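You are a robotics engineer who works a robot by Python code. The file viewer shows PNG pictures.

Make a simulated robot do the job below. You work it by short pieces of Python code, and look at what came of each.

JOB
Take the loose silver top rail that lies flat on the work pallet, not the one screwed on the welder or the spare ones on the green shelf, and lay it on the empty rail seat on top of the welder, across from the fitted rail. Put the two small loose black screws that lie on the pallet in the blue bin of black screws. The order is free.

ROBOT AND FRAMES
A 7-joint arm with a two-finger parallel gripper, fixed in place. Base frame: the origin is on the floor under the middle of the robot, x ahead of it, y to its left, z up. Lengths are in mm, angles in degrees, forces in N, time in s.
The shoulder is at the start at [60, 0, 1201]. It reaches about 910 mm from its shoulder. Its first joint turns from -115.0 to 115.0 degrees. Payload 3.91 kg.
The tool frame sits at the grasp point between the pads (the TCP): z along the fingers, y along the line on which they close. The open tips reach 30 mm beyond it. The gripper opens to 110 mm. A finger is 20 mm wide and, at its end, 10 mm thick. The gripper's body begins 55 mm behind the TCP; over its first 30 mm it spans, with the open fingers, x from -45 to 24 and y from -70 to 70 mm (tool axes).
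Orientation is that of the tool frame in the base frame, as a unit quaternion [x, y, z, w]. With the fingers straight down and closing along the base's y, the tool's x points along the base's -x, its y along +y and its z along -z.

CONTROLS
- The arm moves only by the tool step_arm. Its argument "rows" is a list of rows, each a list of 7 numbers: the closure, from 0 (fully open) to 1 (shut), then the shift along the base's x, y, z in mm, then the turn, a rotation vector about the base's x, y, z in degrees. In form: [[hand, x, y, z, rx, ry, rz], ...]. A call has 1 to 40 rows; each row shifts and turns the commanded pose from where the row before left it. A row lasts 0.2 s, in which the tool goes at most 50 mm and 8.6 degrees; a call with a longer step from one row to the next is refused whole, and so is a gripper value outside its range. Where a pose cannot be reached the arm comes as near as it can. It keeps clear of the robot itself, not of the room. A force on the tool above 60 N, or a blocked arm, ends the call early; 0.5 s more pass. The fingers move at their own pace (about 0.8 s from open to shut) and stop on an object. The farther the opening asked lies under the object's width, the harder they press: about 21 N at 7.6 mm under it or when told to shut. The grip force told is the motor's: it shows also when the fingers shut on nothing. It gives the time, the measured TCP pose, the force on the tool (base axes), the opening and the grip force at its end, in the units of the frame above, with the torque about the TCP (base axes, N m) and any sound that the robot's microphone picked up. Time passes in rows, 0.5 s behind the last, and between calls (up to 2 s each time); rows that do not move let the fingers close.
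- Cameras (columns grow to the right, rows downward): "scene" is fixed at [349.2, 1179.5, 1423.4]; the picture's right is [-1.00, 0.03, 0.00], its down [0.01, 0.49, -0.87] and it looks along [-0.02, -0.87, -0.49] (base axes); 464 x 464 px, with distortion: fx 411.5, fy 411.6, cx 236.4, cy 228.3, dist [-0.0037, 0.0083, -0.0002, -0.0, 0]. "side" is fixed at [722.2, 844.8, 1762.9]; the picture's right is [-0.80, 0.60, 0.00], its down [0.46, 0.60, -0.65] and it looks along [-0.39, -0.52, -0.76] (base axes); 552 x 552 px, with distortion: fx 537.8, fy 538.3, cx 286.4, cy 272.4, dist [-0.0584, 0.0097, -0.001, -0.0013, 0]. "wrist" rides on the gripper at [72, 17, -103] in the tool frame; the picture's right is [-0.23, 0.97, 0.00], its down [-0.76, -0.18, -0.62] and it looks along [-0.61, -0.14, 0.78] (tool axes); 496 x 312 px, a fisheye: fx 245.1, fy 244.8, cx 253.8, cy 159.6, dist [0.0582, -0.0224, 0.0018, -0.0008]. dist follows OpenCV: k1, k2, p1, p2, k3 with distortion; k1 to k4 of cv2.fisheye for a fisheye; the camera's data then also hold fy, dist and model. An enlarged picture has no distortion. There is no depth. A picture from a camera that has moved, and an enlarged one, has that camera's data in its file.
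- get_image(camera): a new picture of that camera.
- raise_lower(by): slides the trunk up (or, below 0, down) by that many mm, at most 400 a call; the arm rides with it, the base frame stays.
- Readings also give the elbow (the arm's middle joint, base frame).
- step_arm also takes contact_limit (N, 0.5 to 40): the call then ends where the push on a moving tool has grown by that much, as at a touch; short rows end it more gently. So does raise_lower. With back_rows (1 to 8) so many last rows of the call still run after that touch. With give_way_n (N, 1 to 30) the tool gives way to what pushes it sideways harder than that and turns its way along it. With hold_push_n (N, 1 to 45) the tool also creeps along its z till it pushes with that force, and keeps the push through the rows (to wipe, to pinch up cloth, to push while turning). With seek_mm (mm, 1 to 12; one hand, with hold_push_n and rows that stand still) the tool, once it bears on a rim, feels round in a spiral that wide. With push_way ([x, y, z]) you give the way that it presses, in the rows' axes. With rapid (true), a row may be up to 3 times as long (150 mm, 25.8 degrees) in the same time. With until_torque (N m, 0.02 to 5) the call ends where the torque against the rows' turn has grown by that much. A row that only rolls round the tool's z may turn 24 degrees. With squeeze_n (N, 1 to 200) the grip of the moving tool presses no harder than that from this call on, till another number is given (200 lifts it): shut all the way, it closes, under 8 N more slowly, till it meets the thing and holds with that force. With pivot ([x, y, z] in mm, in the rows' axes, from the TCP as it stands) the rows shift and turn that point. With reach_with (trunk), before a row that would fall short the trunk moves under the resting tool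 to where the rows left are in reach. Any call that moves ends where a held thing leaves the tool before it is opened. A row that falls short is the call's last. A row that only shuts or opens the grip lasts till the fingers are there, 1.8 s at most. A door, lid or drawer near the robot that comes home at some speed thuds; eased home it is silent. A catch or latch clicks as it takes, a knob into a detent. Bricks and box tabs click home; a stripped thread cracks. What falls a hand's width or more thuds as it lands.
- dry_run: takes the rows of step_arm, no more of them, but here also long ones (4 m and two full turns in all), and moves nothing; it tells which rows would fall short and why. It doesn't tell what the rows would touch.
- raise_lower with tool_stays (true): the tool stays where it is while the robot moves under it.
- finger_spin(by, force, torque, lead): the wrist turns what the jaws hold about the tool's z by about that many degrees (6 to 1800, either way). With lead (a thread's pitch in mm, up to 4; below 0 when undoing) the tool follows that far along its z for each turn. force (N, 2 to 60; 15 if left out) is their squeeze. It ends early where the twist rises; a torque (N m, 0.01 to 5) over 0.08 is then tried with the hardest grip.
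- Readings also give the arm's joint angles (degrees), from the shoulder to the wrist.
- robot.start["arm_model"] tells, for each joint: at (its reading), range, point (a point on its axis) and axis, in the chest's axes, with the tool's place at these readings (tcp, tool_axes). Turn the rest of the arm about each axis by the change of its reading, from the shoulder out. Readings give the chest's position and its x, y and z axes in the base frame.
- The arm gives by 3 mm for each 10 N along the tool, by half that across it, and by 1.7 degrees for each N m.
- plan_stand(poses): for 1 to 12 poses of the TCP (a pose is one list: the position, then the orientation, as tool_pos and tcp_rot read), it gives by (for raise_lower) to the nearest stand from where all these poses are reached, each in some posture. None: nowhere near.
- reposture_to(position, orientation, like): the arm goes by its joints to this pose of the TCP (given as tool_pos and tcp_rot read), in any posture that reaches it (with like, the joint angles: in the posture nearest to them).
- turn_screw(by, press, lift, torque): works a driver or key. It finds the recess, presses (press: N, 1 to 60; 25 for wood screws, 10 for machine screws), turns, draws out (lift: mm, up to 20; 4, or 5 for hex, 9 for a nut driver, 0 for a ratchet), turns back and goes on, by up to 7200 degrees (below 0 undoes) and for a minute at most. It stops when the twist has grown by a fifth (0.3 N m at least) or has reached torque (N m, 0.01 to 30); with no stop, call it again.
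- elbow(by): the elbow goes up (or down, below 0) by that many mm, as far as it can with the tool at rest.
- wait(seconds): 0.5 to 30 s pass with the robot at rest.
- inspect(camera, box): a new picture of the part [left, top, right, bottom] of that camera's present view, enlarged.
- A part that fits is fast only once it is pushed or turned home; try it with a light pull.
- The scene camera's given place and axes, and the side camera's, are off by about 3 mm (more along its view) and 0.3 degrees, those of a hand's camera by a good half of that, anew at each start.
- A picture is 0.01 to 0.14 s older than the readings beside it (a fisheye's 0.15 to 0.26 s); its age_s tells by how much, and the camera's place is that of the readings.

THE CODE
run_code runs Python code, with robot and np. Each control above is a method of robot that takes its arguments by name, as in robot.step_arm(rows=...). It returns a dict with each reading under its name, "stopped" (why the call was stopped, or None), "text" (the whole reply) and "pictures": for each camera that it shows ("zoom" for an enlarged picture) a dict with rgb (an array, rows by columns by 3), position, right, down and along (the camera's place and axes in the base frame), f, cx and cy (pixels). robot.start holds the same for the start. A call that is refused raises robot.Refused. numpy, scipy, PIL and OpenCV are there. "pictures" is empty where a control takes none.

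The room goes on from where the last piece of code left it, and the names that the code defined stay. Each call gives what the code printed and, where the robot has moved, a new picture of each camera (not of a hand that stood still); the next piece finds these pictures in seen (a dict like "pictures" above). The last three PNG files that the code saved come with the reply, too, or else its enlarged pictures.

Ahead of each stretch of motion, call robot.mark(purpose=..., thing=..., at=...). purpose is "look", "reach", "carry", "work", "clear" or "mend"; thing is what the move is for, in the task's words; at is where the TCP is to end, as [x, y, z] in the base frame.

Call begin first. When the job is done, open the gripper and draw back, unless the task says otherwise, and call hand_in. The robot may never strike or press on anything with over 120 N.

Request:
begin()

```text
The code runs in /workdir/runs/start0.
time_s: 0.0
tool_pos: [442.8, 158.5, 1247.9]
tcp_rot: [-0.001, 1.0, 0.0, 0.0]
ft_force: [0.4, -0.5, 0.6]
wrist_torque: [-0.02, 0.02, 0.01]
opening: 110.1
gripper_force: 0.2
joint angles: [-9.1, 13.4, 16.0, 106.0, -4.2, 61.2, 26.7]
elbow: [182.3, 30.9, 1571.7]
trunk travel left (down, up): [-786.0, 204.0]
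chest position: [2.3, 0.1, 1202.5]
chest axes: [[1.0, -0.0002, -0.0002], [0.0002, 1.0, -0.0001], [0.0002, 0.0001, 1.0]]
at 0 s; pictures: scene, wrist, side
```

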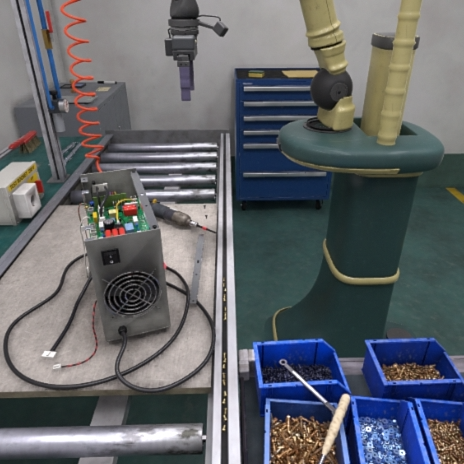

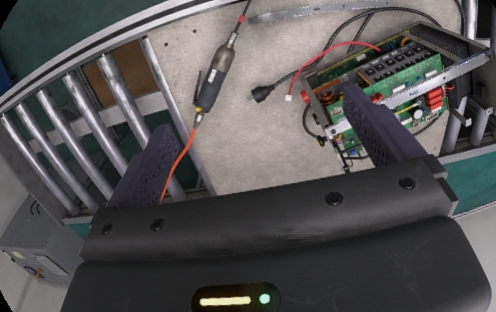

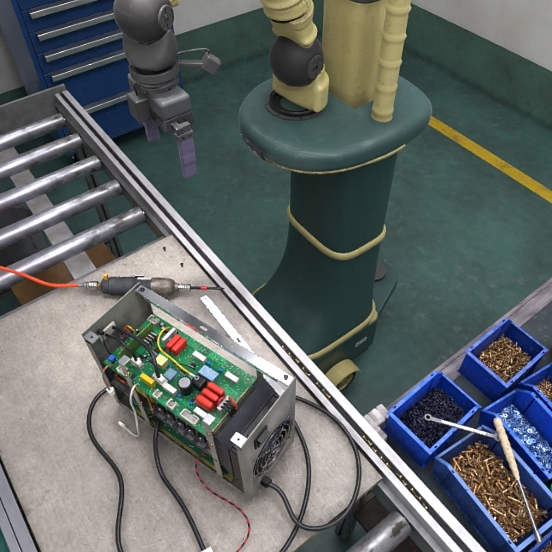

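```python
from PIL import Image
import cv2, json
print({k:(v if k!='pictures' else None) for k,v in robot.start.items()})
for c,p in robot.start['pictures'].items():
    print(c,{k:v for k,v in p.items() if k!='rgb'})
Z={}
def zoom(cam,box,name):
    r=robot.inspect(camera=cam,box=box)
    p=r['pictures']['zoom']; Z[name]=p
    Image.fromarray(p['rgb']).save(name+'.png')
    print(name,p['rgb'].shape,{k:v for k,v in p.items() if k!='rgb'})
    return p
zoom('side',[70,260,320,510],'s1')
zoom('scene',[60,150,240,340],'c1')
zoom('wrist',[280,0,496,180],'w1')
```

```text
{'stopped': None, 'text': 'time_s: 0.0\ntool_pos: [442.8, 158.5, 1247.9]\ntcp_rot: [-0.001, 1.0, 0.0, 0.0]\nft_force: [0.4, -0.5, 0.6]\nwrist_torque: [-0.02, 0.02, 0.01]\nopening: 110.1\ngripper_force: 0.2\njoint angles: [-9.1, 13.4, 16.0, 106.0, -4.2, 61.2, 26.7]\nelbow: [182.3, 30.9, 1571.7]\ntrunk travel left (down, up): [-786.0, 204.0]\nchest position: [2.3, 0.1, 1202.5]\nchest axes: [[1.0, -0.0002, -0.0002], [0.0002, 1.0, -0.0001], [0.0002, 0.0001, 1.0]]', 'time_s': 0.0, 'tool_pos': [442.8, 158.5, 1247.9], 'tcp_rot': [-0.001, 1.0, 0.0, 0.0], 'ft_force': [0.4, -0.5, 0.6], 'wrist_torque': [-0.02, 0.02, 0.01], 'opening': 110.1, 'gripper_force': 0.2, 'joint angles': [-9.1, 13.4, 16.0, 106.0, -4.2, 61.2, 26.7], 'elbow': [182.3, 30.9, 1571.7], 'trunk travel left (down, up)': [-786.0, 204.0], 'chest position': [2.3, 0.1, 1202.5], 'chest axes': [[1.0, -0.0002, -0.0002], [0.0002, 1.0, -0.0001], [0.0002, 0.0001, 1.0]], 'pictures': None, 'arm_model': {'at': [-9.14, 13.43, 15.97, 105.96, -4.19, 61.17, 26.72], 'range': [[-112.0, 112.0], [-18.0, 155.0], [-147.0, 147.0], [2.0, 147.0], [-164.0, 164.0], [-115.0, 115.0], [-172.0, 172.0]], 'point': [[59.8, -0.1, -99.8], [59.8, -0.1, 0.2], [86.5, 4.2, 113.6], [181.9, 30.0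, 369.7], [277.2, 74.9, 354.5], [443.0, 158.4, 252.4], [443.0, 158.4, 182.4]], 'axis': [[0.0002, 0.0001, -1.0], [-0.1589, 0.9873, 0.0], [0.2292, 0.0369, 0.9727], [-0.417, 0.9067, 0.0639], [0.7826, 0.3939, -0.482], [-0.4496, 0.8932, 0.0], [0.0002, 0.0001, -1.0]], 'slides': [False, False, False, False, False, False, False], 'tcp': [443.0, 158.4, 47.4], 'tool_axes': [[-1.0, 0.0, -0.0002], [0.0, 1.0, 0.0001], [0.0002, 0.0001, -1.0]]}}
scene {'position': array([ 349.2, 1179.5, 1423.4]), 'right': array([-0.9996,  0.0269,  0.    ]), 'down': array([ 0.0133,  0.4932, -0.8698]), 'along': array([-0.0234, -0.8695, -0.4934]), 'f': 411.5, 'cx': 236.4, 'cy': 228.3, 'fy': 411.6, 'dist': array([-0.0037,  0.0083, -0.0002, -0.    ,  0.    ]), 'model': 'radial', 'age_s': 0.118}
wrist {'position': array([ 370.9,  175.7, 1351.7]), 'right': array([ 0.2275,  0.9738, -0.0014]), 'down': array([ 0.7617, -0.1771,  0.6232]), 'along': array([ 0.6066, -0.1429, -0.782 ]), 'f': 245.1, 'cx': 253.8, 'cy': 159.6, 'fy': 244.8, 'dist': array([ 0.0582, -0.0224,  0.0018, -0.0008]), 'model': 'fisheye', 'age_s': 0.197}
side {'position': array([ 722.2,  844.8, 1762.9]), 'right': array([-0.797,  0.604,  0.   ]), 'down': array([ 0.4581,  0.6045, -0.6517]), 'along': array([-0.3936, -0.5194, -0.7585]), 'f': 537.8, 'cx': 286.4, 'cy': 272.4, 'fy': 538.3, 'dist': array([-0.0584,  0.0097, -0.001 , -0.0013,  0.    ]), 'model': 'radial', 'age_s': 0.096}
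s1 (552, 552, 3) {'position': array([ 722.2,  844.8, 1762.9]), 'right': array([-0.797,  0.604,  0.   ]), 'down': array([ 0.4581,  0.6045, -0.6517]), 'along': array([-0.3936, -0.5194, -0.7585]), 'f': 1164.7, 'cx': 477.7, 'cy': 26.8, 'age_s': 0.096}
c1 (464, 464, 3) {'position': array([ 349.2, 1179.5, 1423.4]), 'right': array([-0.9996,  0.0269,  0.    ]), 'down': array([ 0.0133,  0.4932, -0.8698]), 'along': array([-0.0234, -0.8695, -0.4934]), 'f': 1004.8, 'cx': 442.9, 'cy': 191.0, 'age_s': 0.118}
w1 (496, 496, 3) {'position': array([ 370.9,  175.7, 1351.7]), 'right': array([ 0.2275,  0.9738, -0.0014]), 'down': array([ 0.7617, -0.1771,  0.6232]), 'along': array([ 0.6066, -0.1429, -0.782 ]), 'f': 219.1, 'cx': 26.0, 'cy': 469.6, 'age_s': 0.197}
at 0 s; pictures: s1.png, c1.png, w1.png
```

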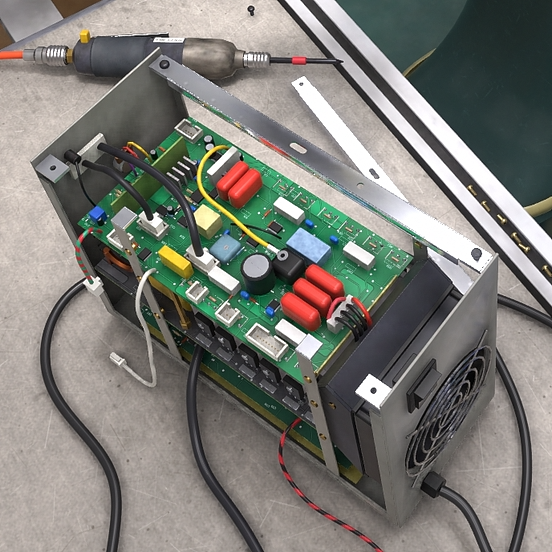

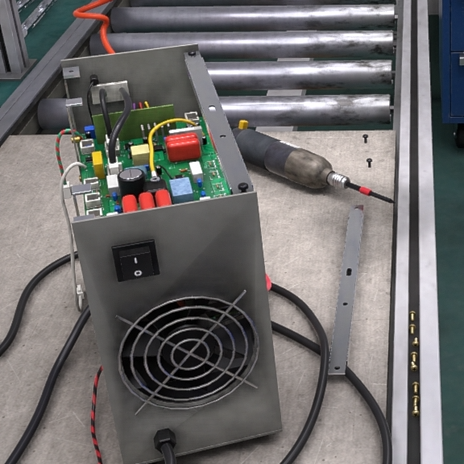

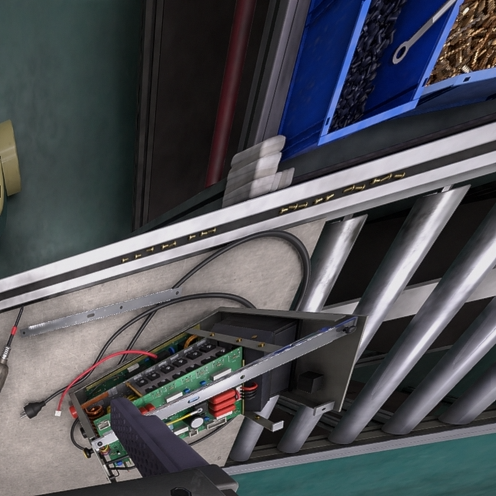

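```python
zoom('side',[145,230,237,322],'s2')
zoom('scene',[160,190,237,267],'c2')
zoom('scene',[160,245,237,322],'c3')
```

```text
s2 (552, 552, 3) {'position': array([ 722.2,  844.8, 1762.9]), 'right': array([-0.797,  0.604,  0.   ]), 'down': array([ 0.4581,  0.6045, -0.6517]), 'along': array([-0.3936, -0.5194, -0.7585]), 'f': 3208.0, 'cx': 846.4, 'cy': 254.1, 'age_s': 0.096}
c2 (464, 464, 3) {'position': array([ 349.2, 1179.5, 1423.4]), 'right': array([-0.9996,  0.0269,  0.    ]), 'down': array([ 0.0133,  0.4932, -0.8698]), 'along': array([-0.0234, -0.8695, -0.4934]), 'f': 2481.3, 'cx': 460.4, 'cy': 230.7, 'age_s': 0.118}
c3 (464, 464, 3) {'position': array([ 349.2, 1179.5, 1423.4]), 'right': array([-0.9996,  0.0269,  0.    ]), 'down': array([ 0.0133,  0.4932, -0.8698]), 'along': array([-0.0234, -0.8695, -0.4934]), 'f': 2478.6, 'cx': 460.4, 'cy': -100.7, 'age_s': 0.118}
at 0 s; pictures: s2.png, c2.png, c3.png
```

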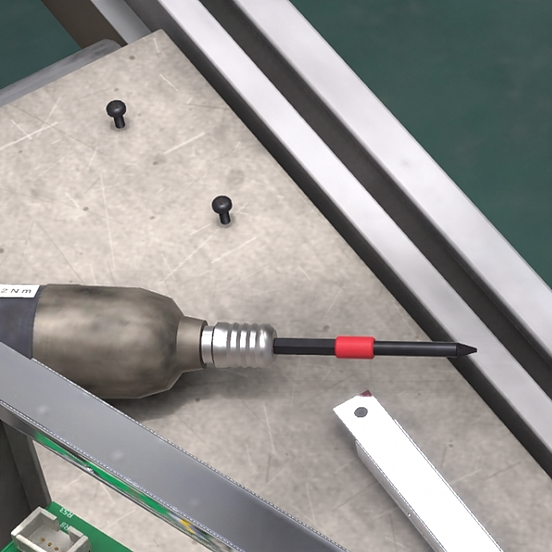

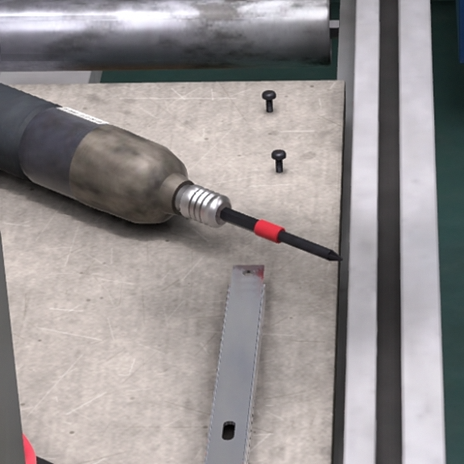

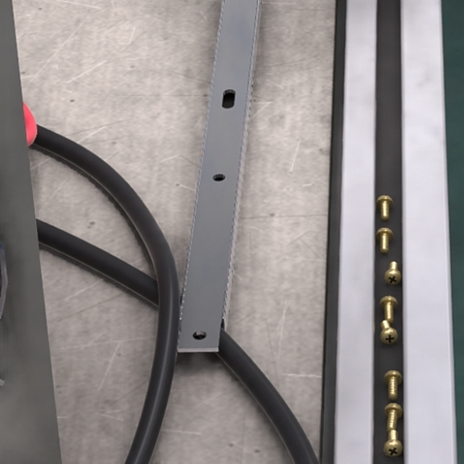

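```python
zoom('side',[75,275,167,367],'s3')
zoom('side',[210,365,302,457],'s4')
zoom('scene',[72,160,168,256],'c4')
```

```text
s3 (552, 552, 3) {'position': array([ 722.2,  844.8, 1762.9]), 'right': array([-0.797,  0.604,  0.   ]), 'down': array([ 0.4581,  0.6045, -0.6517]), 'along': array([-0.3936, -0.5194, -0.7585]), 'f': 3166.7, 'cx': 1256.6, 'cy': -13.3, 'age_s': 0.096}
s4 (552, 552, 3) {'position': array([ 722.2,  844.8, 1762.9]), 'right': array([-0.797,  0.604,  0.   ]), 'down': array([ 0.4581,  0.6045, -0.6517]), 'along': array([-0.3936, -0.5194, -0.7585]), 'f': 3181.4, 'cx': 456.8, 'cy': -548.6, 'age_s': 0.096}
c4 (464, 464, 3) {'position': array([ 349.2, 1179.5, 1423.4]), 'right': array([-0.9996,  0.0269,  0.    ]), 'down': array([ 0.0133,  0.4932, -0.8698]), 'along': array([-0.0234, -0.8695, -0.4934]), 'f': 1988.0, 'cx': 794.3, 'cy': 329.9, 'age_s': 0.118}
at 0 s; pictures: s3.png, s4.png, c4.png
```

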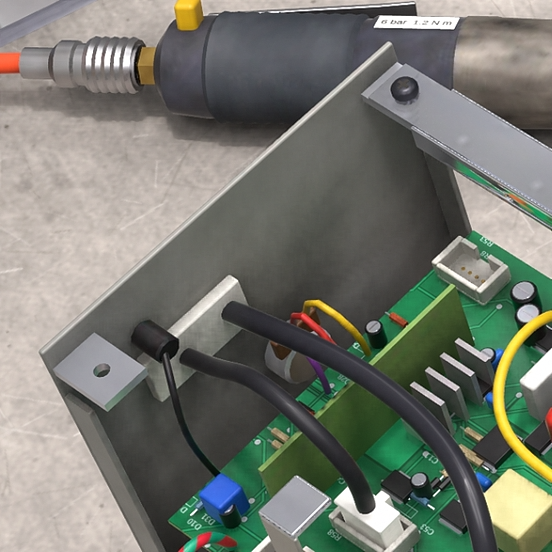

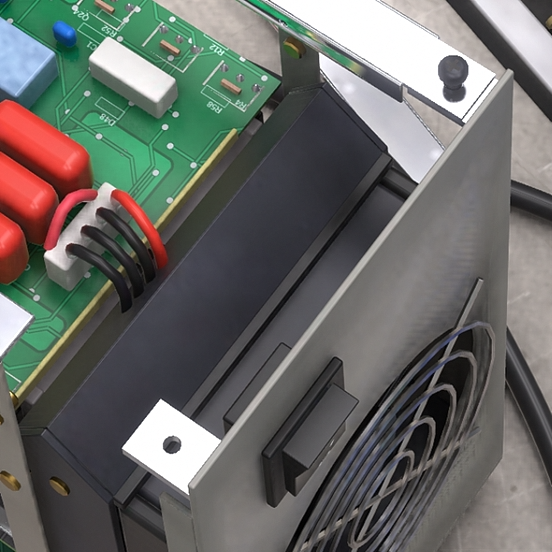

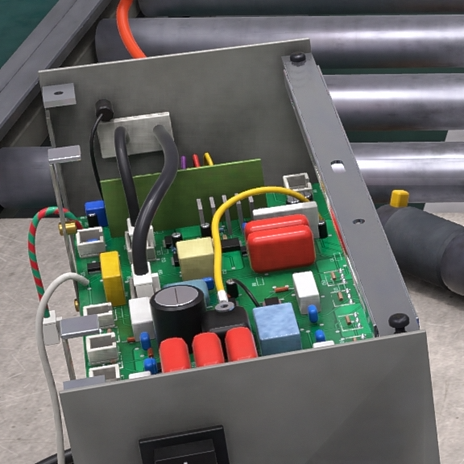

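```python
def ray(p,u,v):
    f=p['f']; fy=p.get('fy',f)
    m=p.get('model',None)
    if m is None or 'dist' not in p:
        x,y=(u-p['cx'])/f,(v-p['cy'])/fy
    else:
        K=np.array([[f,0,p['cx']],[0,fy,p['cy']],[0,0,1.]])
        pts=np.array([[[u,v]]],float)
        if m=='fisheye': x,y=cv2.fisheye.undistortPoints(pts,K,np.array(p['dist'],float))[0,0]
        else: x,y=cv2.undistortPoints(pts,K,np.array(p['dist'],float))[0,0]
    d=x*np.array(p['right'])+y*np.array(p['down'])+np.array(p['along'])
    return np.array(p['position'],float),d/np.linalg.norm(d)
def proj(p,P):
    P=np.atleast_2d(np.array(P,float))-p['position']
    c=np.stack([P@p['right'],P@p['down'],P@p['along']],1)
    f=p['f']; fy=p.get('fy',f); m=p.get('model',None)
    K=np.array([[f,0,p['cx']],[0,fy,p['cy']],[0,0,1.]])
    if m is None or 'dist' not in p:
        return np.stack([f*c[:,0]/c[:,2]+p['cx'],fy*c[:,1]/c[:,2]+p['cy']],1)
    if m=='fisheye':
        return cv2.fisheye.projectPoints(c[None],np.zeros(3),np.zeros(3),K,np.array(p['dist'],float))[0][0]
    return cv2.projectPoints(c,np.zeros(3),np.zeros(3),K,np.array(p['dist'],float))[0][:,0]
def tri(*obs):
    A=np.zeros((3,3));b=np.zeros(3);R=[]
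    for n,u,v in obs:
        o,d=ray(Z[n] if isinstance(n,str) else n,u,v);M=np.eye(3)-np.outer(d,d);A+=M;b+=M@o;R.append((o,M))
    P=np.linalg.solve(A,b)
    return P.round(1),[round(float(np.linalg.norm(M@(P-o))),1) for o,M in R]
def onz(n,u,v,z):
    o,d=ray(Z[n] if isinstance(n,str) else n,u,v);return (o+d*(z-o[2])/d[2]).round(1)
print('screw1 head',tri(('s2',116,108),('c2',268.5,94.5)))
print('screw1 tip',tri(('s2',121,125),('c2',270,110)))
print('screw2 head',tri(('s2',222,204),('c2',278.5,154.5)))
print('screw2 tip',tri(('s2',226,221),('c2',279.5,171)))
print('rail hole far',tri(('s2',361,412),('c2',247,272)))
print('pallet corner',tri(('s2',162,29),('c2',344,80)))
print('seat far hole',tri(('s3',101,371),('c4',58.5,93)))
print('fit screw far',tri(('s3',404,87),('c4',297,57)))
print('fit screw near',tri(('s4',453,68),('c4',399,319)))
print('far panel corner L',tri(('s3',41,352),('c4',39,71)))
print('far panel corner R',tri(('s3',390,43),('c4',310,39)))
print('near panel corner L',tri(('s4',192,487),('c4',59,392)))
print('near panel corner R',tri(('s4',511,70),('c4',425,331)))
print('post1',tri(('s3',296,507),('c4',64,153)))
print('loose slot',tri(('s1',375,174),('c3',229,99)))
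print('fit slot',tri(('s1',298,148),('c4',337,165)))
print('fit hole',tri(('s1',360,185),('c4',358,221)))
zoom('wrist',[150,0,270,80],'w2')
zoom('wrist',[235,0,365,60],'w3')
zoom('side',[150,350,242,442],'s5')
```

```text
screw1 head (array([420.9, -41.7, 818.3]), [0.7, 0.7])
screw1 tip (array([420.6, -41.1, 808.9]), [0.4, 0.4])
screw2 head (array([412.9,  29.6, 818.6]), [0.6, 0.6])
screw2 tip (array([412.8,  29.9, 808.9]), [0.5, 0.5])
rail hole far (array([423.6, 151.5, 819.1]), [0.4, 0.4])
pallet corner (array([380.3, -80. , 807.9]), [0.8, 0.8])
seat far hole (array([ 681.8,  275.6, 1047.8]), [0.2, 0.2])
fit screw far (array([ 572.5,  240. , 1051.5]), [0.5, 0.5])
fit screw near (array([ 480.2,  523.9, 1058.3]), [0.0, 0.0])
far panel corner L (array([ 692.5,  266.4, 1055.6]), [0.2, 0.2])
far panel corner R (array([ 568.5,  225.6, 1055.2]), [0.2, 0.2])
near panel corner L (array([ 592.6,  573.9, 1058.3]), [0.4, 0.4])
near panel corner R (array([ 469.1,  533.2, 1058.3]), [0.1, 0.1])
post1 (array([ 658.7,  346.1, 1047.7]), [0.3, 0.3])
loose slot (array([425. , 288.8, 820.6]), [0.2, 0.2])
fit slot (array([ 530.3,  371.9, 1052.2]), [0.1, 0.1])
fit hole (array([ 511.9,  426.6, 1051.7]), [0.3, 0.3])
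w2 (496, 496, 3) {'position': array([ 370.9,  175.7, 1351.7]), 'right': array([ 0.2275,  0.9738, -0.0014]), 'down': array([ 0.7617, -0.1771,  0.6232]), 'along': array([ 0.6066, -0.1429, -0.782 ]), 'f': 839.6, 'cx': 432.3, 'cy': 721.5, 'age_s': 0.197}
w3 (496, 496, 3) {'position': array([ 370.9,  175.7, 1351.7]), 'right': array([ 0.2275,  0.9738, -0.0014]), 'down': array([ 0.7617, -0.1771,  0.6232]), 'along': array([ 0.6066, -0.1429, -0.782 ]), 'f': 768.5, 'cx': 67.3, 'cy': 719.9, 'age_s': 0.197}
s5 (552, 552, 3) {'position': array([ 722.2,  844.8, 1762.9]), 'right': array([-0.797,  0.604,  0.   ]), 'down': array([ 0.4581,  0.6045, -0.6517]), 'along': array([-0.3936, -0.5194, -0.7585]), 'f': 3178.4, 'cx': 813.9, 'cy': -459.4, 'age_s': 0.096}
at 0 s; pictures: w2.png, w3.png, s5.png
```

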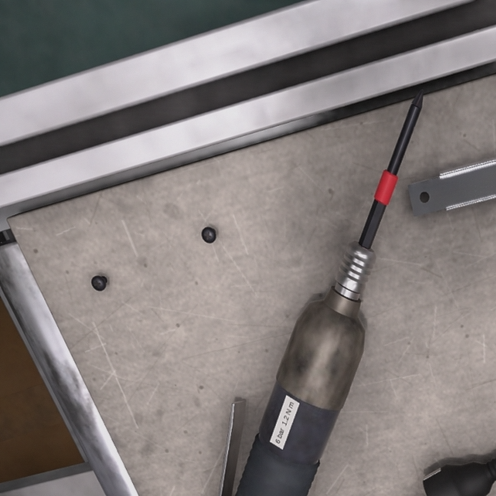

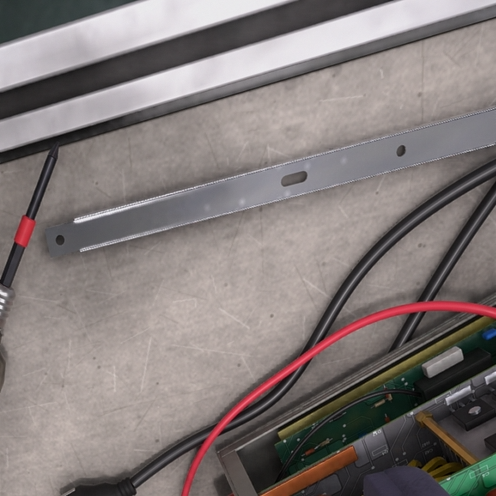

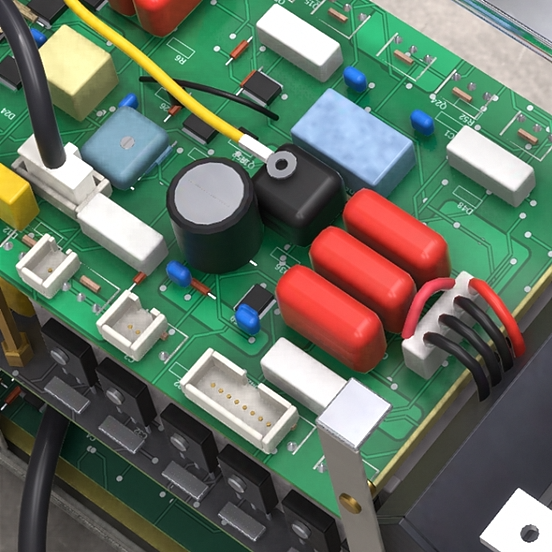

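```python
def crop(name,box,s,out):
    im=Image.fromarray(Z[name]['rgb'] if isinstance(name,str) else name['rgb']).crop(box)
    im=im.resize((int(im.width*s),int(im.height*s)),Image.BICUBIC); im.save(out+'.png')
    p=dict(Z[name] if isinstance(name,str) else name); p['f']=p['f']*s
    if 'fy' in p: p['fy']*=s
    p['cx']=(p['cx']-box[0]+0.5)*s-0.5; p['cy']=(p['cy']-box[1]+0.5)*s-0.5; p['rgb']=np.array(im); Z[out]=p
zoom('wrist',[320,0,400,50],'w4')
crop('s2',(310,370,450,510),5,'k1')
crop('c3',(140,260,260,380),6,'k2')
```

```text
w4 (496, 496, 3) {'position': array([ 370.9,  175.7, 1351.7]), 'right': array([ 0.2275,  0.9738, -0.0014]), 'down': array([ 0.7617, -0.1771,  0.6232]), 'along': array([ 0.6066, -0.1429, -0.782 ]), 'f': 1019.3, 'cx': -298.5, 'cy': 929.1, 'age_s': 0.197}
at 0 s; pictures: w4.png, k1.png, k2.png
```

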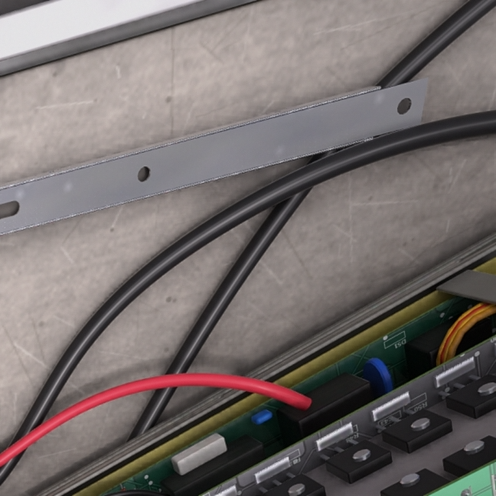

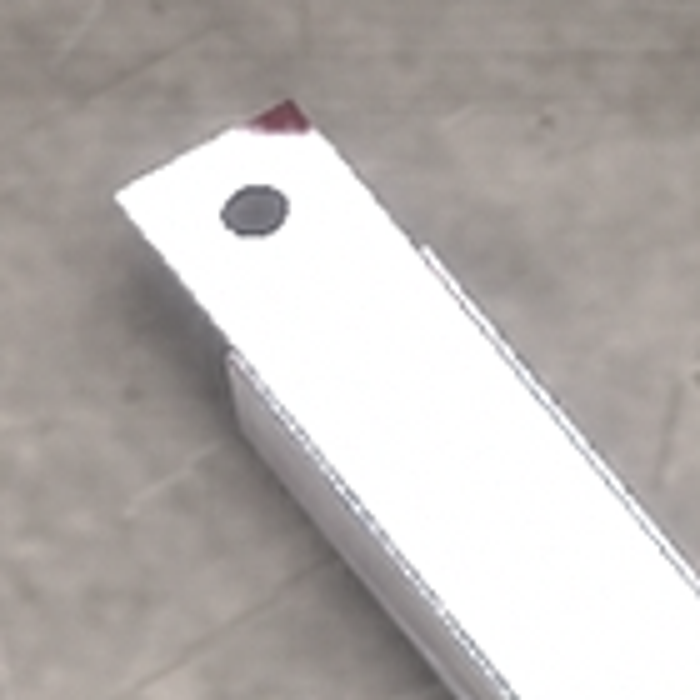

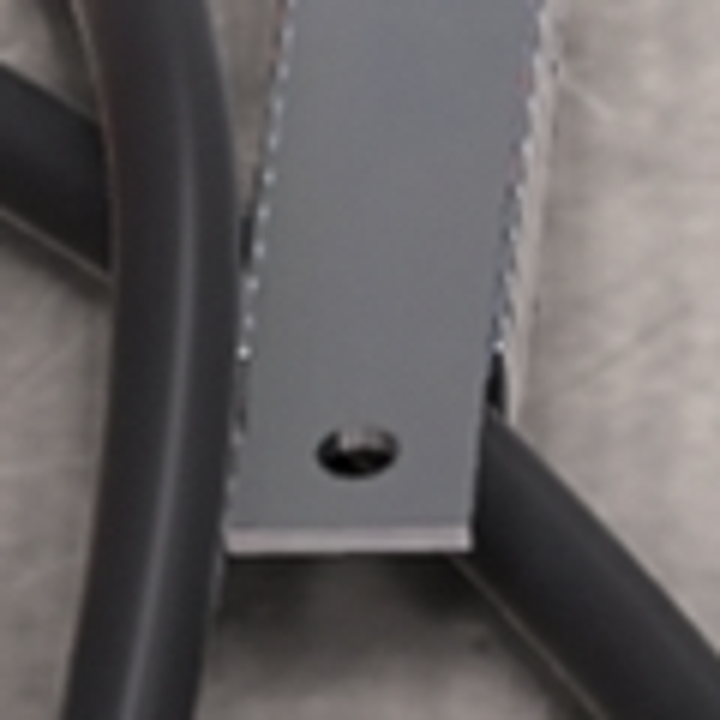

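```python
zoom('side',[170,300,262,392],'s6')
zoom('side',[380,360,500,480],'s7')
zoom('scene',[245,325,360,440],'c5')
```

```text
s6 (552, 552, 3) {'position': array([ 722.2,  844.8, 1762.9]), 'right': array([-0.797,  0.604,  0.   ]), 'down': array([ 0.4581,  0.6045, -0.6517]), 'along': array([-0.3936, -0.5194, -0.7585]), 'f': 3205.0, 'cx': 697.2, 'cy': -164.4, 'age_s': 0.096}
s7 (552, 552, 3) {'position': array([ 722.2,  844.8, 1762.9]), 'right': array([-0.797,  0.604,  0.   ]), 'down': array([ 0.4581,  0.6045, -0.6517]), 'along': array([-0.3936, -0.5194, -0.7585]), 'f': 2392.6, 'cx': -418.4, 'cy': -390.5, 'age_s': 0.096}
c5 (464, 464, 3) {'position': array([ 349.2, 1179.5, 1423.4]), 'right': array([-0.9996,  0.0269,  0.    ]), 'down': array([ 0.0133,  0.4932, -0.8698]), 'along': array([-0.0234, -0.8695, -0.4934]), 'f': 1659.5, 'cx': -35.0, 'cy': -390.1, 'age_s': 0.118}
at 0 s; pictures: s6.png, s7.png, c5.png
```

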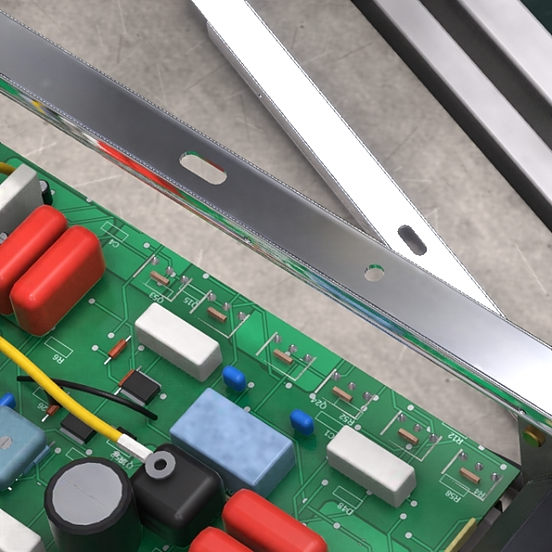

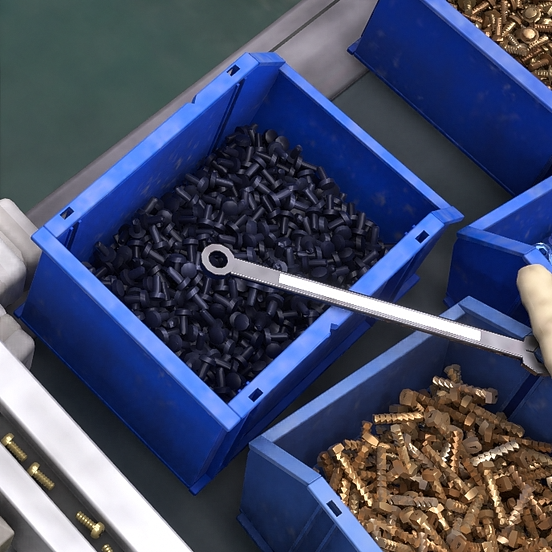

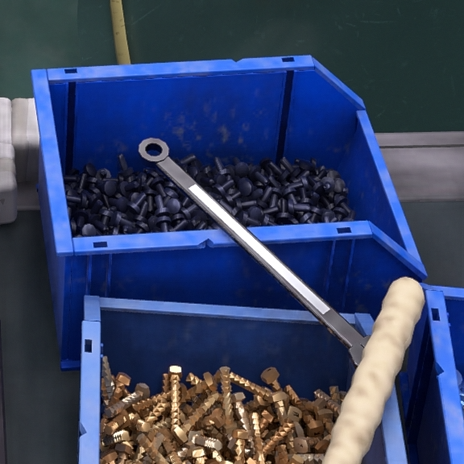

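```python
print('bin slot A',tri(('s7',67,213),('c5',71,70)))
print('bin slot B',tri(('s7',233,70),('c5',288,59)))
print('bin slot C',tri(('s7',422,237),('c5',344,230)))
print('bin slot D',tri(('s7',255,395),('c5',100,244)))
print('bin front lip',tri(('s7',463,217),('c5',426,277)))
print('ring',tri(('s7',217,259),('c5',153,149)))
print('label end',tri(('s7',280,279),('c5',193,187)),tri(('s7',480,335),('c5',325,311)))
for z in (720,740,760): print(z,onz('s7',250,130,z),onz('c5',310,165,z),onz('s7',90,262,z),onz('c5',68,175,z))
print('screw1',tri(('s2',116,108),('c2',268.5,94.5),('w2',99,283)))
print('screw2',tri(('s2',222,204),('c2',278.5,154.5),('w2',208.5,235)))
print('rail far hole',tri(('k1',255,211),('c2',247,272),('w2',425,197),('w3',60,240)))
print('rail slot',tri(('s6',412,240),('c3',229,99),('w3',294,178)))
print('rail mid hole',tri(('c3',219,177),('w3',401,151),('w4',143,174)))
print('rail near hole',tri(('k2',358,451),('w4',404,106)))
for uv in [(115,195),(293,100),(230,352),(428,245)]: print(onz('k1',*uv,819.5))
for uv in [(228,527),(470,527),(245,355),(500,350)]: print(onz('k2',*uv,821.5))
print('seat near hole',onz('s4',172,445,1050.5))
print('near tab',[onz('s4',*uv,1050.5) for uv in [(161,400),(122,449),(189,492),(221,438)]])
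print('far tab',[onz('s3',*uv,1047.8) for uv in [(52,370),(96,333),(148,370),(107,410)]])
print('post1',[onz('s3',*uv,1047.8) for uv in [(261,507),(296,474),(331,499),(297,534)]])
print('post2',tri(('s5',354,411),('c4',80,325)))
print('post2',[onz('s5',*uv,1049.5) for uv in [(317,418),(351,378),(390,404),(355,447)]])
print('fit far end',[onz('s3',*uv,1049.5) for uv in [(362,95),(402,64),(411,128),(454,95)]])
```

```text
bin slot A (array([283.2, 600.8, 841.8]), [0.1, 0.1])
bin slot B (array([178. , 596.2, 841.9]), [0.1, 0.1])
bin slot C (array([174.1, 697.5, 842.5]), [0.0, 0.0])
bin slot D (array([279.3, 701.7, 842. ]), [0.2, 0.2])
bin front lip (array([134.2, 697.1, 810.9]), [0.2, 0.2])
ring (array([250.7, 653.7, 845.7]), [0.0, 0.0])
label end (array([235.9, 674.9, 844.8]), [0.2, 0.2]) (array([191.7, 740.2, 846.6]), [0.3, 0.3])
720 [123.8 590.9 720. ] [145.8 552.7 720. ] [234.3 592.8 720. ] [277.1 556.  720. ]
740 [135.2 595.8 740. ] [151.6 570.5 740. ] [243.6 597.7 740. ] [279.2 573.7 740. ]
760 [146.7 600.7 760. ] [157.4 588.3 760. ] [253.  602.5 760. ] [281.2 591.5 760. ]
screw1 (array([423.7, -33.4, 824.2]), [2.6, 3.4, 3.8])
screw2 (array([415.5,  36.6, 824. ]), [2.4, 3.2, 3.7])
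rail far hole (array([426.6, 157. , 824.3]), [2.2, 3.7, 2.3, 2.2])
rail slot (array([427.1, 291.4, 823.8]), [1.5, 2.6, 2.8])
rail mid hole (array([429.1, 349.9, 823.7]), [3.3, 1.8, 1.5])
rail near hole (array([429.5, 450.8, 824.3]), [2.2, 2.2])
[430.9 143.7 819.5]
[415.6 144.  819.5]
[431.8 161.4 819.5]
[414.8 161.8 819.5]
[435.3 454.8 821.5]
[420.2 455.2 821.5]
[435.4 438.1 821.5]
[419.3 438.  821.5]
seat near hole [ 589.5  559.9 1050.5]
near tab [array([ 585.4,  549.2, 1050.5]), array([ 599.3,  553.7, 1050.5]), array([ 592.7,  571.7, 1050.5]), array([ 579.5,  565.4, 1050.5])]
far tab [array([ 692.3,  267.5, 1047.8]), array([ 677.9,  263.4, 1047.8]), array([ 671.7,  283.2, 1047.8]), array([ 685.8,  288.5, 1047.8])]
post1 [array([ 666.2,  340.9, 1047.8]), array([ 654.5,  337.2, 1047.8]), array([ 650.6,  349.7, 1047.8]), array([ 662.3,  353.9, 1047.8])]
post2 (array([ 605.5,  508.2, 1048.7]), [0.3, 0.3])
post2 [array([ 613.8,  505. , 1049.5]), array([ 601.9,  501.1, 1049.5]), array([ 598. ,  512.5, 1049.5]), array([ 610.5,  516.8, 1049.5])]
fit far end [array([ 582.6,  233.2, 1049.5]), array([ 568.1,  229.8, 1049.5]), array([ 577. ,  252.7, 1049.5]), array([ 561.5,  249.2, 1049.5])]
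at 0 s; pictures: none, as the robot has not moved
```

```python
from scipy.spatial.transform import Rotation as Ro, Slerp
zoom('side',[125,100,217,192],'s8')
zoom('scene',[150,35,227,112],'c6')
zoom('wrist',[290,60,410,180],'w5')
R0=Ro.from_quat([0,1,0,0])
def ori(yaw,tilt=0,lean=0):
    # tilt>0: fingers point toward tool -x (away from the camera side)
    return Ro.from_euler('z',yaw,degrees=True)*R0*Ro.from_euler('x',lean,degrees=True)*Ro.from_euler('y',-tilt,degrees=True)
print(ori(90,20).as_matrix().round(2))
d=np.array([-92.3,284.3,0]);d/=np.linalg.norm(d)
C=np.array([638,420,1042.])
for off in (0,-20,-40):
  for t in (0,10,15,20,25,30):
    R=ori(108,t); tcp=C+d*off-30*R.as_matrix()[:,2]
    w=tcp-205*R.as_matrix()[:,2]
    r=robot.plan_stand(poses=[list(map(float,tcp))+list(map(float,R.as_quat()))])
    print(off,t,round(np.hypot(w[0]-60,w[1])),r['text'][:200])
```

```text
s8 (552, 552, 3) {'position': array([ 722.2,  844.8, 1762.9]), 'right': array([-0.797,  0.604,  0.   ]), 'down': array([ 0.4581,  0.6045, -0.6517]), 'along': array([-0.3936, -0.5194, -0.7585]), 'f': 3178.4, 'cx': 962.4, 'cy': 1027.3, 'age_s': 0.096}
c6 (464, 464, 3) {'position': array([ 349.2, 1179.5, 1423.4]), 'right': array([-0.9996,  0.0269,  0.    ]), 'down': array([ 0.0133,  0.4932, -0.8698]), 'along': array([-0.0234, -0.8695, -0.4934]), 'f': 2478.6, 'cx': 520.5, 'cy': 1164.1, 'age_s': 0.118}
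w5 (496, 496, 3) {'position': array([ 370.9,  175.7, 1351.7]), 'right': array([ 0.2275,  0.9738, -0.0014]), 'down': array([ 0.7617, -0.1771,  0.6232]), 'along': array([ 0.6066, -0.1429, -0.782 ]), 'f': 804.8, 'cx': -120.2, 'cy': 406.4, 'age_s': 0.197}
[[-0.   -1.    0.  ]
 [-0.94  0.    0.34]
 [-0.34 -0.   -0.94]]
0 0 714 by: None
0 10 703 by: None
0 15 698 by: None
0 20 694 by: None
0 25 690 by: None
0 30 687 by: None
-20 0 709 by: None
-20 10 698 by: None
-20 15 694 by: None
-20 20 690 by: None
-20 25 687 by: None
-20 30 685 by: None
-40 0 703 by: None
-40 10 694 by: None
-40 15 690 by: None
-40 20 687 by: None
-40 25 684 by: None
-40 30 682 by: None
at 0 s; pictures: scene, wrist, side, s8.png, c6.png, w5.png
```

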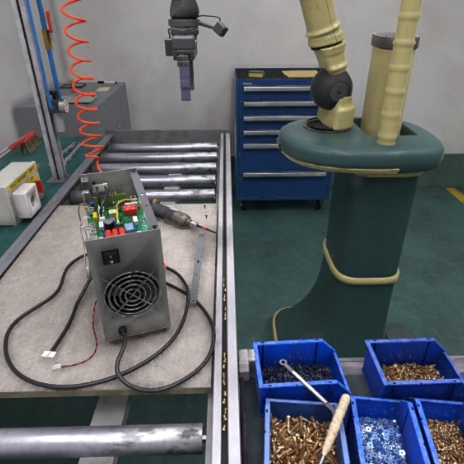

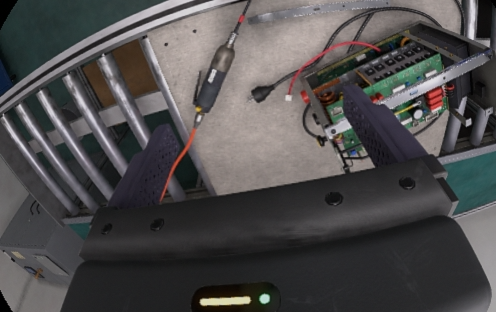

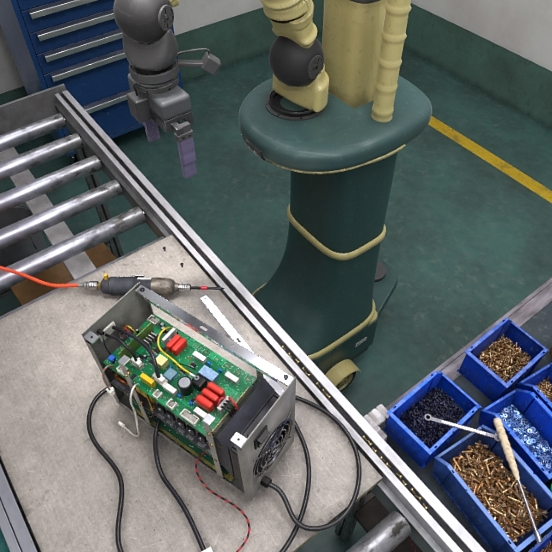

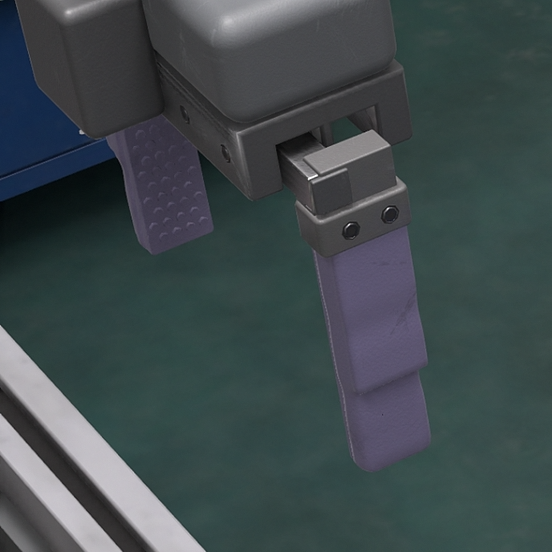

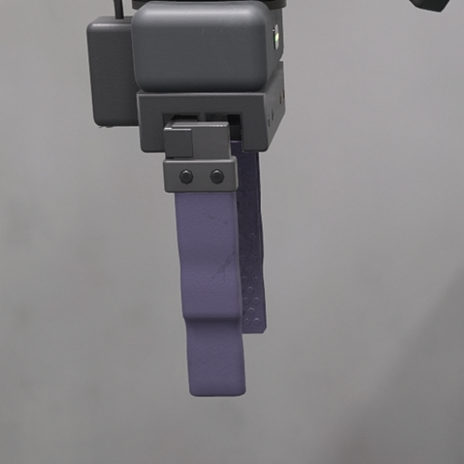

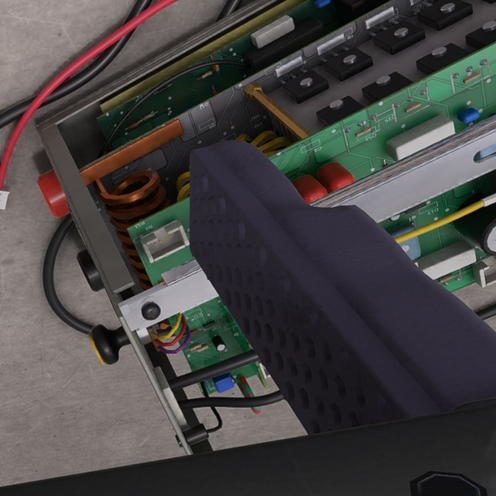

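```python
def ps(tcp,R):
    r=robot.plan_stand(poses=[list(map(float,tcp))+list(map(float,R.as_quat()))]); return r['text']
for off in (0,-40):
  for t in (0,20):
    for l in (0,5,10,15,20):
        R=ori(108,t,l); tcp=C+d*off-30*R.as_matrix()[:,2]
        w=tcp-205*R.as_matrix()[:,2]
        print(off,t,l,round(np.hypot(w[0]-60,w[1])),ps(tcp,R))
p0=np.array(robot.start['tool_pos']);Rs=Ro.from_quat(robot.start['tcp_rot'])
for off,t in [(0,0),(0,20),(-40,20),(-40,30)]:
    R=ori(108,t); tcp=C+d*off-30*R.as_matrix()[:,2]
    r=robot.dry_run(rows=[[0.]+list(map(float,tcp-p0))+list(map(float,(R*Rs.inv()).as_rotvec(degrees=True)))])
    print(off,t,r['text'])
```

```text
0 0 0 714 by: None
0 0 5 695 by: None
0 0 10 676 by: None
0 0 15 657 by: 0.0
0 0 20 639 by: 0.0
0 20 0 694 by: None
0 20 5 675 by: None
0 20 10 656 by: 0.0
0 20 15 638 by: 0.0
0 20 20 620 by: 0.0
-40 0 0 703 by: None
-40 0 5 683 by: None
-40 0 10 664 by: 0.0
-40 0 15 645 by: 0.0
-40 0 20 626 by: 0.0
-40 20 0 687 by: None
-40 20 5 668 by: None
-40 20 10 649 by: 0.0
-40 20 15 630 by: 0.0
-40 20 20 612 by: 0.0
0 0 would fall short: row 1 (row 1: the arm is stretched; short by 19.0 mm and 5.0 degrees; no clear posture reaches the last pose from here; it does with the tool turned by [9.0, -29.0, 0.0] degrees about the base axes; with reach_with the robot looks for a place from which the rows are in reach)
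0 20 every row is in reach
-40 20 every row is in reach
-40 30 every row is in reach
at 0 s; pictures: scene, wrist, side
```

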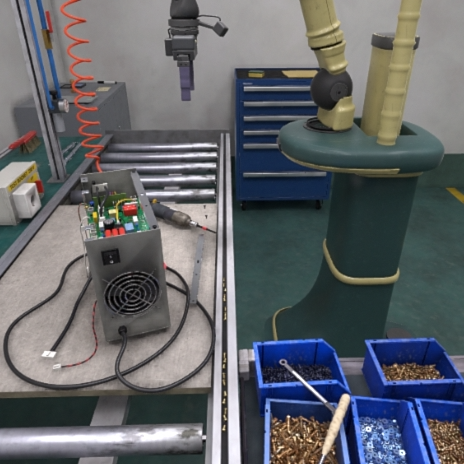

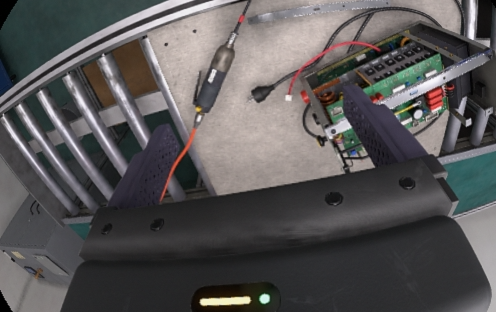

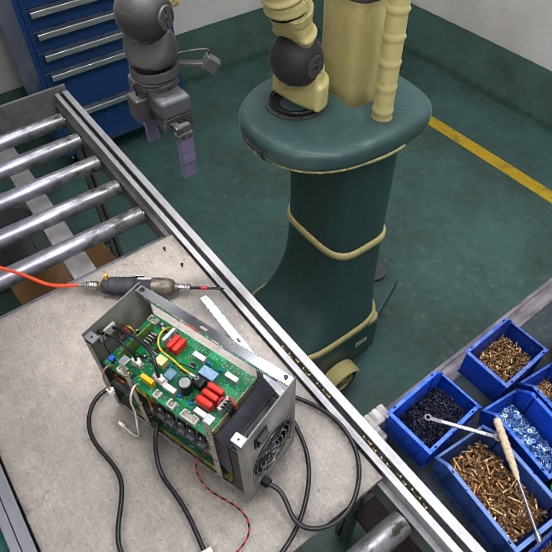

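```python
for off in (0,-20,-40,-60):
  for t in (0,10,15,20,25,30):
    out=[]
    for dz in (0,50):
        R=ori(108,t); tcp=C+d*off-30*R.as_matrix()[:,2]+[0,0,dz]
        w=tcp-205*R.as_matrix()[:,2]
        r=robot.dry_run(rows=[[0.]+list(map(float,tcp-p0))+list(map(float,(R*Rs.inv()).as_rotvec(degrees=True)))])
        tx=r['text']; i=tx.find('short by')
        out.append((round(np.linalg.norm(w-[60,0,1201])),'ok' if i<0 else tx[i:i+36]))
    print(off,t,out)
print(r.keys())
```

```text
0 0 [(719, 'short by 19.0 mm and 5.0 degrees; no'), (726, 'short by 27.0 mm and 8.0 degrees; no')]
0 10 [(707, 'short by 4.0 mm and 1.0 degrees; the'), (714, 'short by 11.0 mm and 3.0 degrees; th')]
0 15 [(701, 'ok'), (708, 'short by 5.0 mm and 1.0 degrees; the')]
0 20 [(697, 'ok'), (703, 'ok')]
0 25 [(692, 'ok'), (698, 'ok')]
0 30 [(689, 'ok'), (694, 'ok')]
-20 0 [(713, 'short by 11.0 mm and 3.0 degrees; no'), (720, 'short by 19.0 mm and 6.0 degrees; no')]
-20 10 [(702, 'ok'), (709, 'short by 6.0 mm and 2.0 degrees; the')]
-20 15 [(697, 'ok'), (704, 'ok')]
-20 20 [(693, 'ok'), (699, 'ok')]
-20 25 [(689, 'ok'), (695, 'ok')]
-20 30 [(686, 'ok'), (691, 'ok')]
-40 0 [(707, 'short by 5.0 mm and 1.0 degrees; the'), (714, 'short by 13.0 mm and 4.0 degrees; th')]
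-40 10 [(698, 'ok'), (704, 'ok')]
-40 15 [(693, 'ok'), (700, 'ok')]
-40 20 [(690, 'ok'), (696, 'ok')]
-40 25 [(686, 'ok'), (692, 'ok')]
-40 30 [(684, 'ok'), (689, 'ok')]
-60 0 [(702, 'ok'), (710, 'short by 7.0 mm and 2.0 degrees; the')]
-60 10 [(694, 'ok'), (701, 'ok')]
-60 15 [(690, 'ok'), (697, 'ok')]
-60 20 [(687, 'ok'), (693, 'ok')]
-60 25 [(684, 'ok'), (690, 'ok')]
-60 30 [(682, 'ok'), (687, 'ok')]
dict_keys(['stopped', 'text', 'every row is in reach', 'pictures'])
at 0 s; pictures: scene, wrist, side
```

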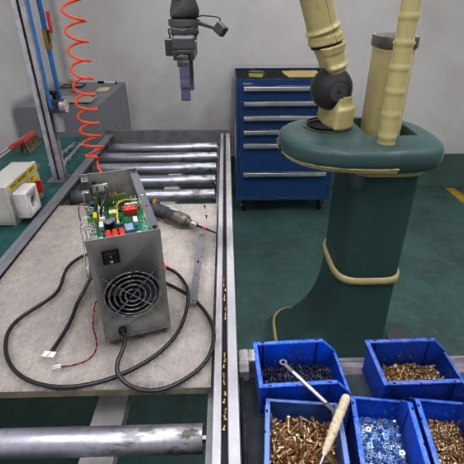

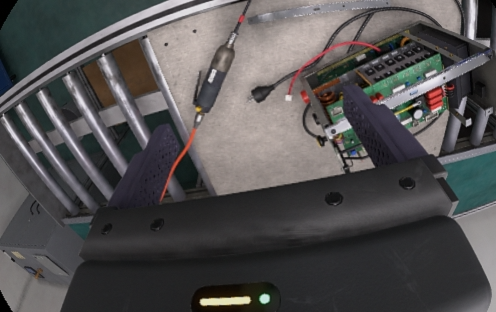

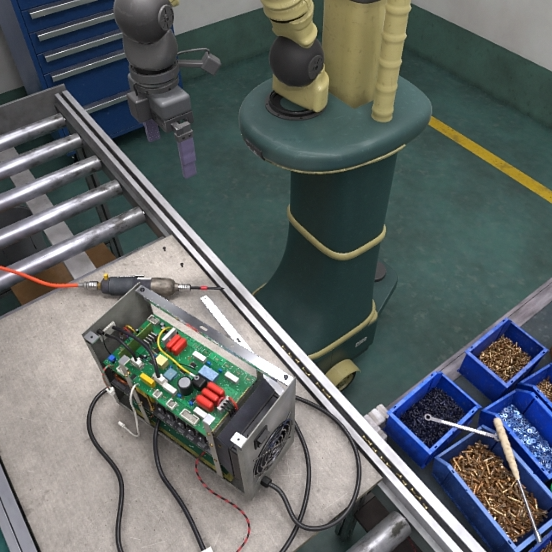

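```python
from scipy.optimize import least_squares
WP={n:(p0.copy(),Rs) for n in Z if n.startswith('w')}   # tool pose for each wrist picture
def camof(n):
    P=Z[n]['position']
    if abs(P[1]-1179.5)<.2: return 0
    if abs(P[1]-844.8)<.2 and abs(P[2]-1762.9)<.2: return 1
    return 2
OBS={
'screw1':[('s2',116,108),('c2',268.5,94.5),('w2',99,283)],
'screw2':[('s2',222,204),('c2',278.5,154.5),('w2',208.5,235)],
'palcorner':[('s2',162,29),('c2',344,80),('w2',7,217)],
'bit':[('s2',477,350),('c2',341,259),('w2',420,93),('w3',56,144)],
'rfar':[('k1',255,211),('c2',247,272),('w2',425,197),('w3',60,240)],
'rslot':[('s6',412,240),('c3',229,99),('w3',294,178)],
'rmid':[('c3',219,177),('w3',401,151),('w4',143,174)],
'rnear':[('k2',358,451),('w4',404,106)],
'seatfar':[('s3',101,371),('c4',58.5,93)],
'fsfar':[('s3',404,87),('c4',297,57),('w5',150,311)],
'fsnear':[('s4',453,68),('c4',399,319)],
'fpL':[('s3',41,352),('c4',39,71)],'fpR':[('s3',390,43),('c4',310,39)],
'npL':[('s4',192,487),('c4',59,392)],'npR':[('s4',511,70),('c4',425,331)],
'post1':[('s3',296,504),('c4',64,153)],'post2':[('s5',354,411),('c4',80,325)],
'fslot':[('s6',203,168),('c4',337,165)],'fhole':[('s6',374,272),('c4',358,221)],
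'bA':[('s7',67,213),('c5',71,70)],'bB':[('s7',233,70),('c5',288,59)],'bC':[('s7',422,237),('c5',344,230)],'bD':[('s7',255,395),('c5',100,244)],
'ring':[('s7',217,259),('c5',153,149)],
}
CAL=np.zeros((3,6))
def cal(n,K=None):
    K=CAL if K is None else K
    p={k:v for k,v in Z[n].items()}; c=camof(n); dt=K[c,:3]; dr=K[c,3:]
    if c==2:
        R=WP[n][1]; dt=R.apply(dt); dr=R.apply(dr)
    M=Ro.from_rotvec(dr,degrees=True).as_matrix()
    p['position']=p['position']+dt
    for k in ('right','down','along'): p[k]=M@p[k]
    return p
KNOWN=[]  # (picture,u,v,point,sigma)
def ba(verbose=True):
    global CAL,PT
    names=list(OBS)
    x0=np.concatenate([CAL.ravel()]+[tri(*OBS[n])[0] for n in names])
    sig=np.array([[3,3,3,.3,.3,.3],[3,3,3,.3,.3,.3],[1.6,1.6,1.6,.17,.17,.17]])
    pics={o[0] for v in OBS.values() for o in v}|{k[0] for k in KNOWN}
    def res(x,split=False):
        K=x[:18].reshape(3,6); P=x[18:].reshape(-1,3); cs={n:cal(n,K) for n in pics}
        r=[(K/sig).ravel()]; o={}
        for nm,Q in zip(names,P):
            for n,u,v in OBS[nm]:
                dist=np.linalg.norm(Q-cs[n]['position']); s=np.hypot(1.0,(0.25 if camof(n)==2 else 0.1)*cs[n]['f']/dist)
                e=proj(cs[n],Q)[0]-[u,v]; r.append(e/s); o.setdefault(nm,[]).append(round(float(np.linalg.norm(e)*dist/cs[n]['f']),1))
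        for n,u,v,Q,s in KNOWN:
            dist=np.linalg.norm(Q-cs[n]['position']); e=(proj(cs[n],Q)[0]-[u,v])*dist/cs[n]['f']; r.append(e/s); o.setdefault('known',[]).append(e.round(1).tolist())
        return o if split else np.concatenate(r)
    s=least_squares(res,x0); CAL=s.x[:18].reshape(3,6); PT=dict(zip(names,s.x[18:].reshape(-1,3)))
    sd=np.sqrt(np.diag(np.linalg.inv(s.jac.T@s.jac)))[18:].reshape(-1,3); o=res(s.x,True)
    print(CAL.round(2))
    for n,q in zip(names,sd):
        if verbose is True or n in verbose: print(n,PT[n].round(1),'sd',q.round(1),'res',o[n])
    print(o.get('known'))
ba()
def tool2base(p,R,q): return p+R.apply(q)
for q in [(-10,55,30),(10,55,30),(-10,65,30),(10,65,30),(-10,-55,30),(10,-55,30)]:
    Q=tool2base(p0,Rs,q); print(q,[proj(cal(n),Q)[0].round(0) for n in ('s8','c6','w5')])
```

```text
[[ 1.11  1.42  1.32  0.02 -0.1   0.18]
 [-0.11 -0.45 -2.87  0.11 -0.07  0.22]
 [ 0.28 -0.28 -0.44  0.01 -0.01  0.06]]
screw1 [427.2 -34.2 821.8] sd [2.1 3.1 3.9] res [0.1, 0.1, 0.1]
screw2 [419.   36.1 821.8] sd [2.1 2.7 3.6] res [0.1, 0.1, 0.1]
palcorner [386.7 -73.1 810.8] sd [2.2 3.4 4.1] res [0.2, 0.4, 0.8]
bit [383.8 165.5 833.5] sd [2.  2.2 3.1] res [0.8, 0.1, 1.1, 0.7]
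rfar [429.2 156.5 821.9] sd [2.  2.3 3.2] res [0.0, 0.0, 0.5, 0.3]
rslot [430.2 291.8 822.4] sd [1.9 2.  2.9] res [0.2, 0.1, 0.4]
rmid [430.9 349.8 823.1] sd [1.9 2.  2.8] res [0.0, 0.4, 0.2]
rnear [432.  450.9 823.9] sd [1.9 2.  2.7] res [0.0, 0.2]
seatfar [ 685.1  282.1 1051. ] sd [1.9 2.  2.5] res [0.1, 0.4]
fsfar [ 576.6  246.2 1054.6] sd [1.8 1.8 2.2] res [0.2, 0.4, 0.2]
fsnear [ 484.   526.3 1059.9] sd [1.7 1.7 2. ] res [0.0, 0.0]
fpL [ 695.8  273.1 1058.8] sd [1.9 2.  2.5] res [0.1, 0.4]
fpR [ 572.8  231.6 1057.8] sd [1.8 2.  2.4] res [0.1, 0.3]
npL [ 595.7  576.7 1060.5] sd [1.7 1.8 2. ] res [0.0, 0.1]
npR [ 472.8  535.4 1059.9] sd [1.7 1.7 2. ] res [0.1, 0.1]
post1 [ 661.8  351.  1050.8] sd [1.8 1.9 2.3] res [0.1, 0.3]
post2 [ 608.7  511.7 1051.1] sd [1.7 1.7 2. ] res [0.0, 0.0]
fslot [ 534.3  376.  1054.4] sd [1.7 1.8 2.1] res [0.1, 0.2]
fhole [ 515.8  430.4 1053.9] sd [1.7 1.7 2.1] res [0.1, 0.2]
bA [287.1 601.5 842.2] sd [2.  2.  2.8] res [0.1, 0.1]
bB [181.8 596.3 841.6] sd [2.1 2.  2.9] res [0.0, 0.1]
bC [177.3 697.1 841.6] sd [2.2 2.1 3. ] res [0.1, 0.1]
bD [282.6 701.9 841.9] sd [2.  2.  2.8] res [0.0, 0.0]
ring [254.2 653.9 845.6] sd [2.  2.  2.8] res [0.1, 0.1]
None
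(-10, 55, 30) [array([346., 449.]), array([192., 384.]), array([182., 256.])]
(10, 55, 30) [array([411., 420.]), array([244., 384.]), array([182., 153.])]
(-10, 65, 30) [array([365., 468.]), array([189., 390.]), array([238., 244.])]
(10, 65, 30) [array([430., 439.]), array([242., 389.]), array([243., 140.])]
(-10, -55, 30) [array([151., 250.]), array([215., 326.]), array([-369.,  366.])]
(10, -55, 30) [array([214., 225.]), array([263., 326.]), array([-412.,  283.])]
at 0 s; pictures: none, as the robot has not moved
```

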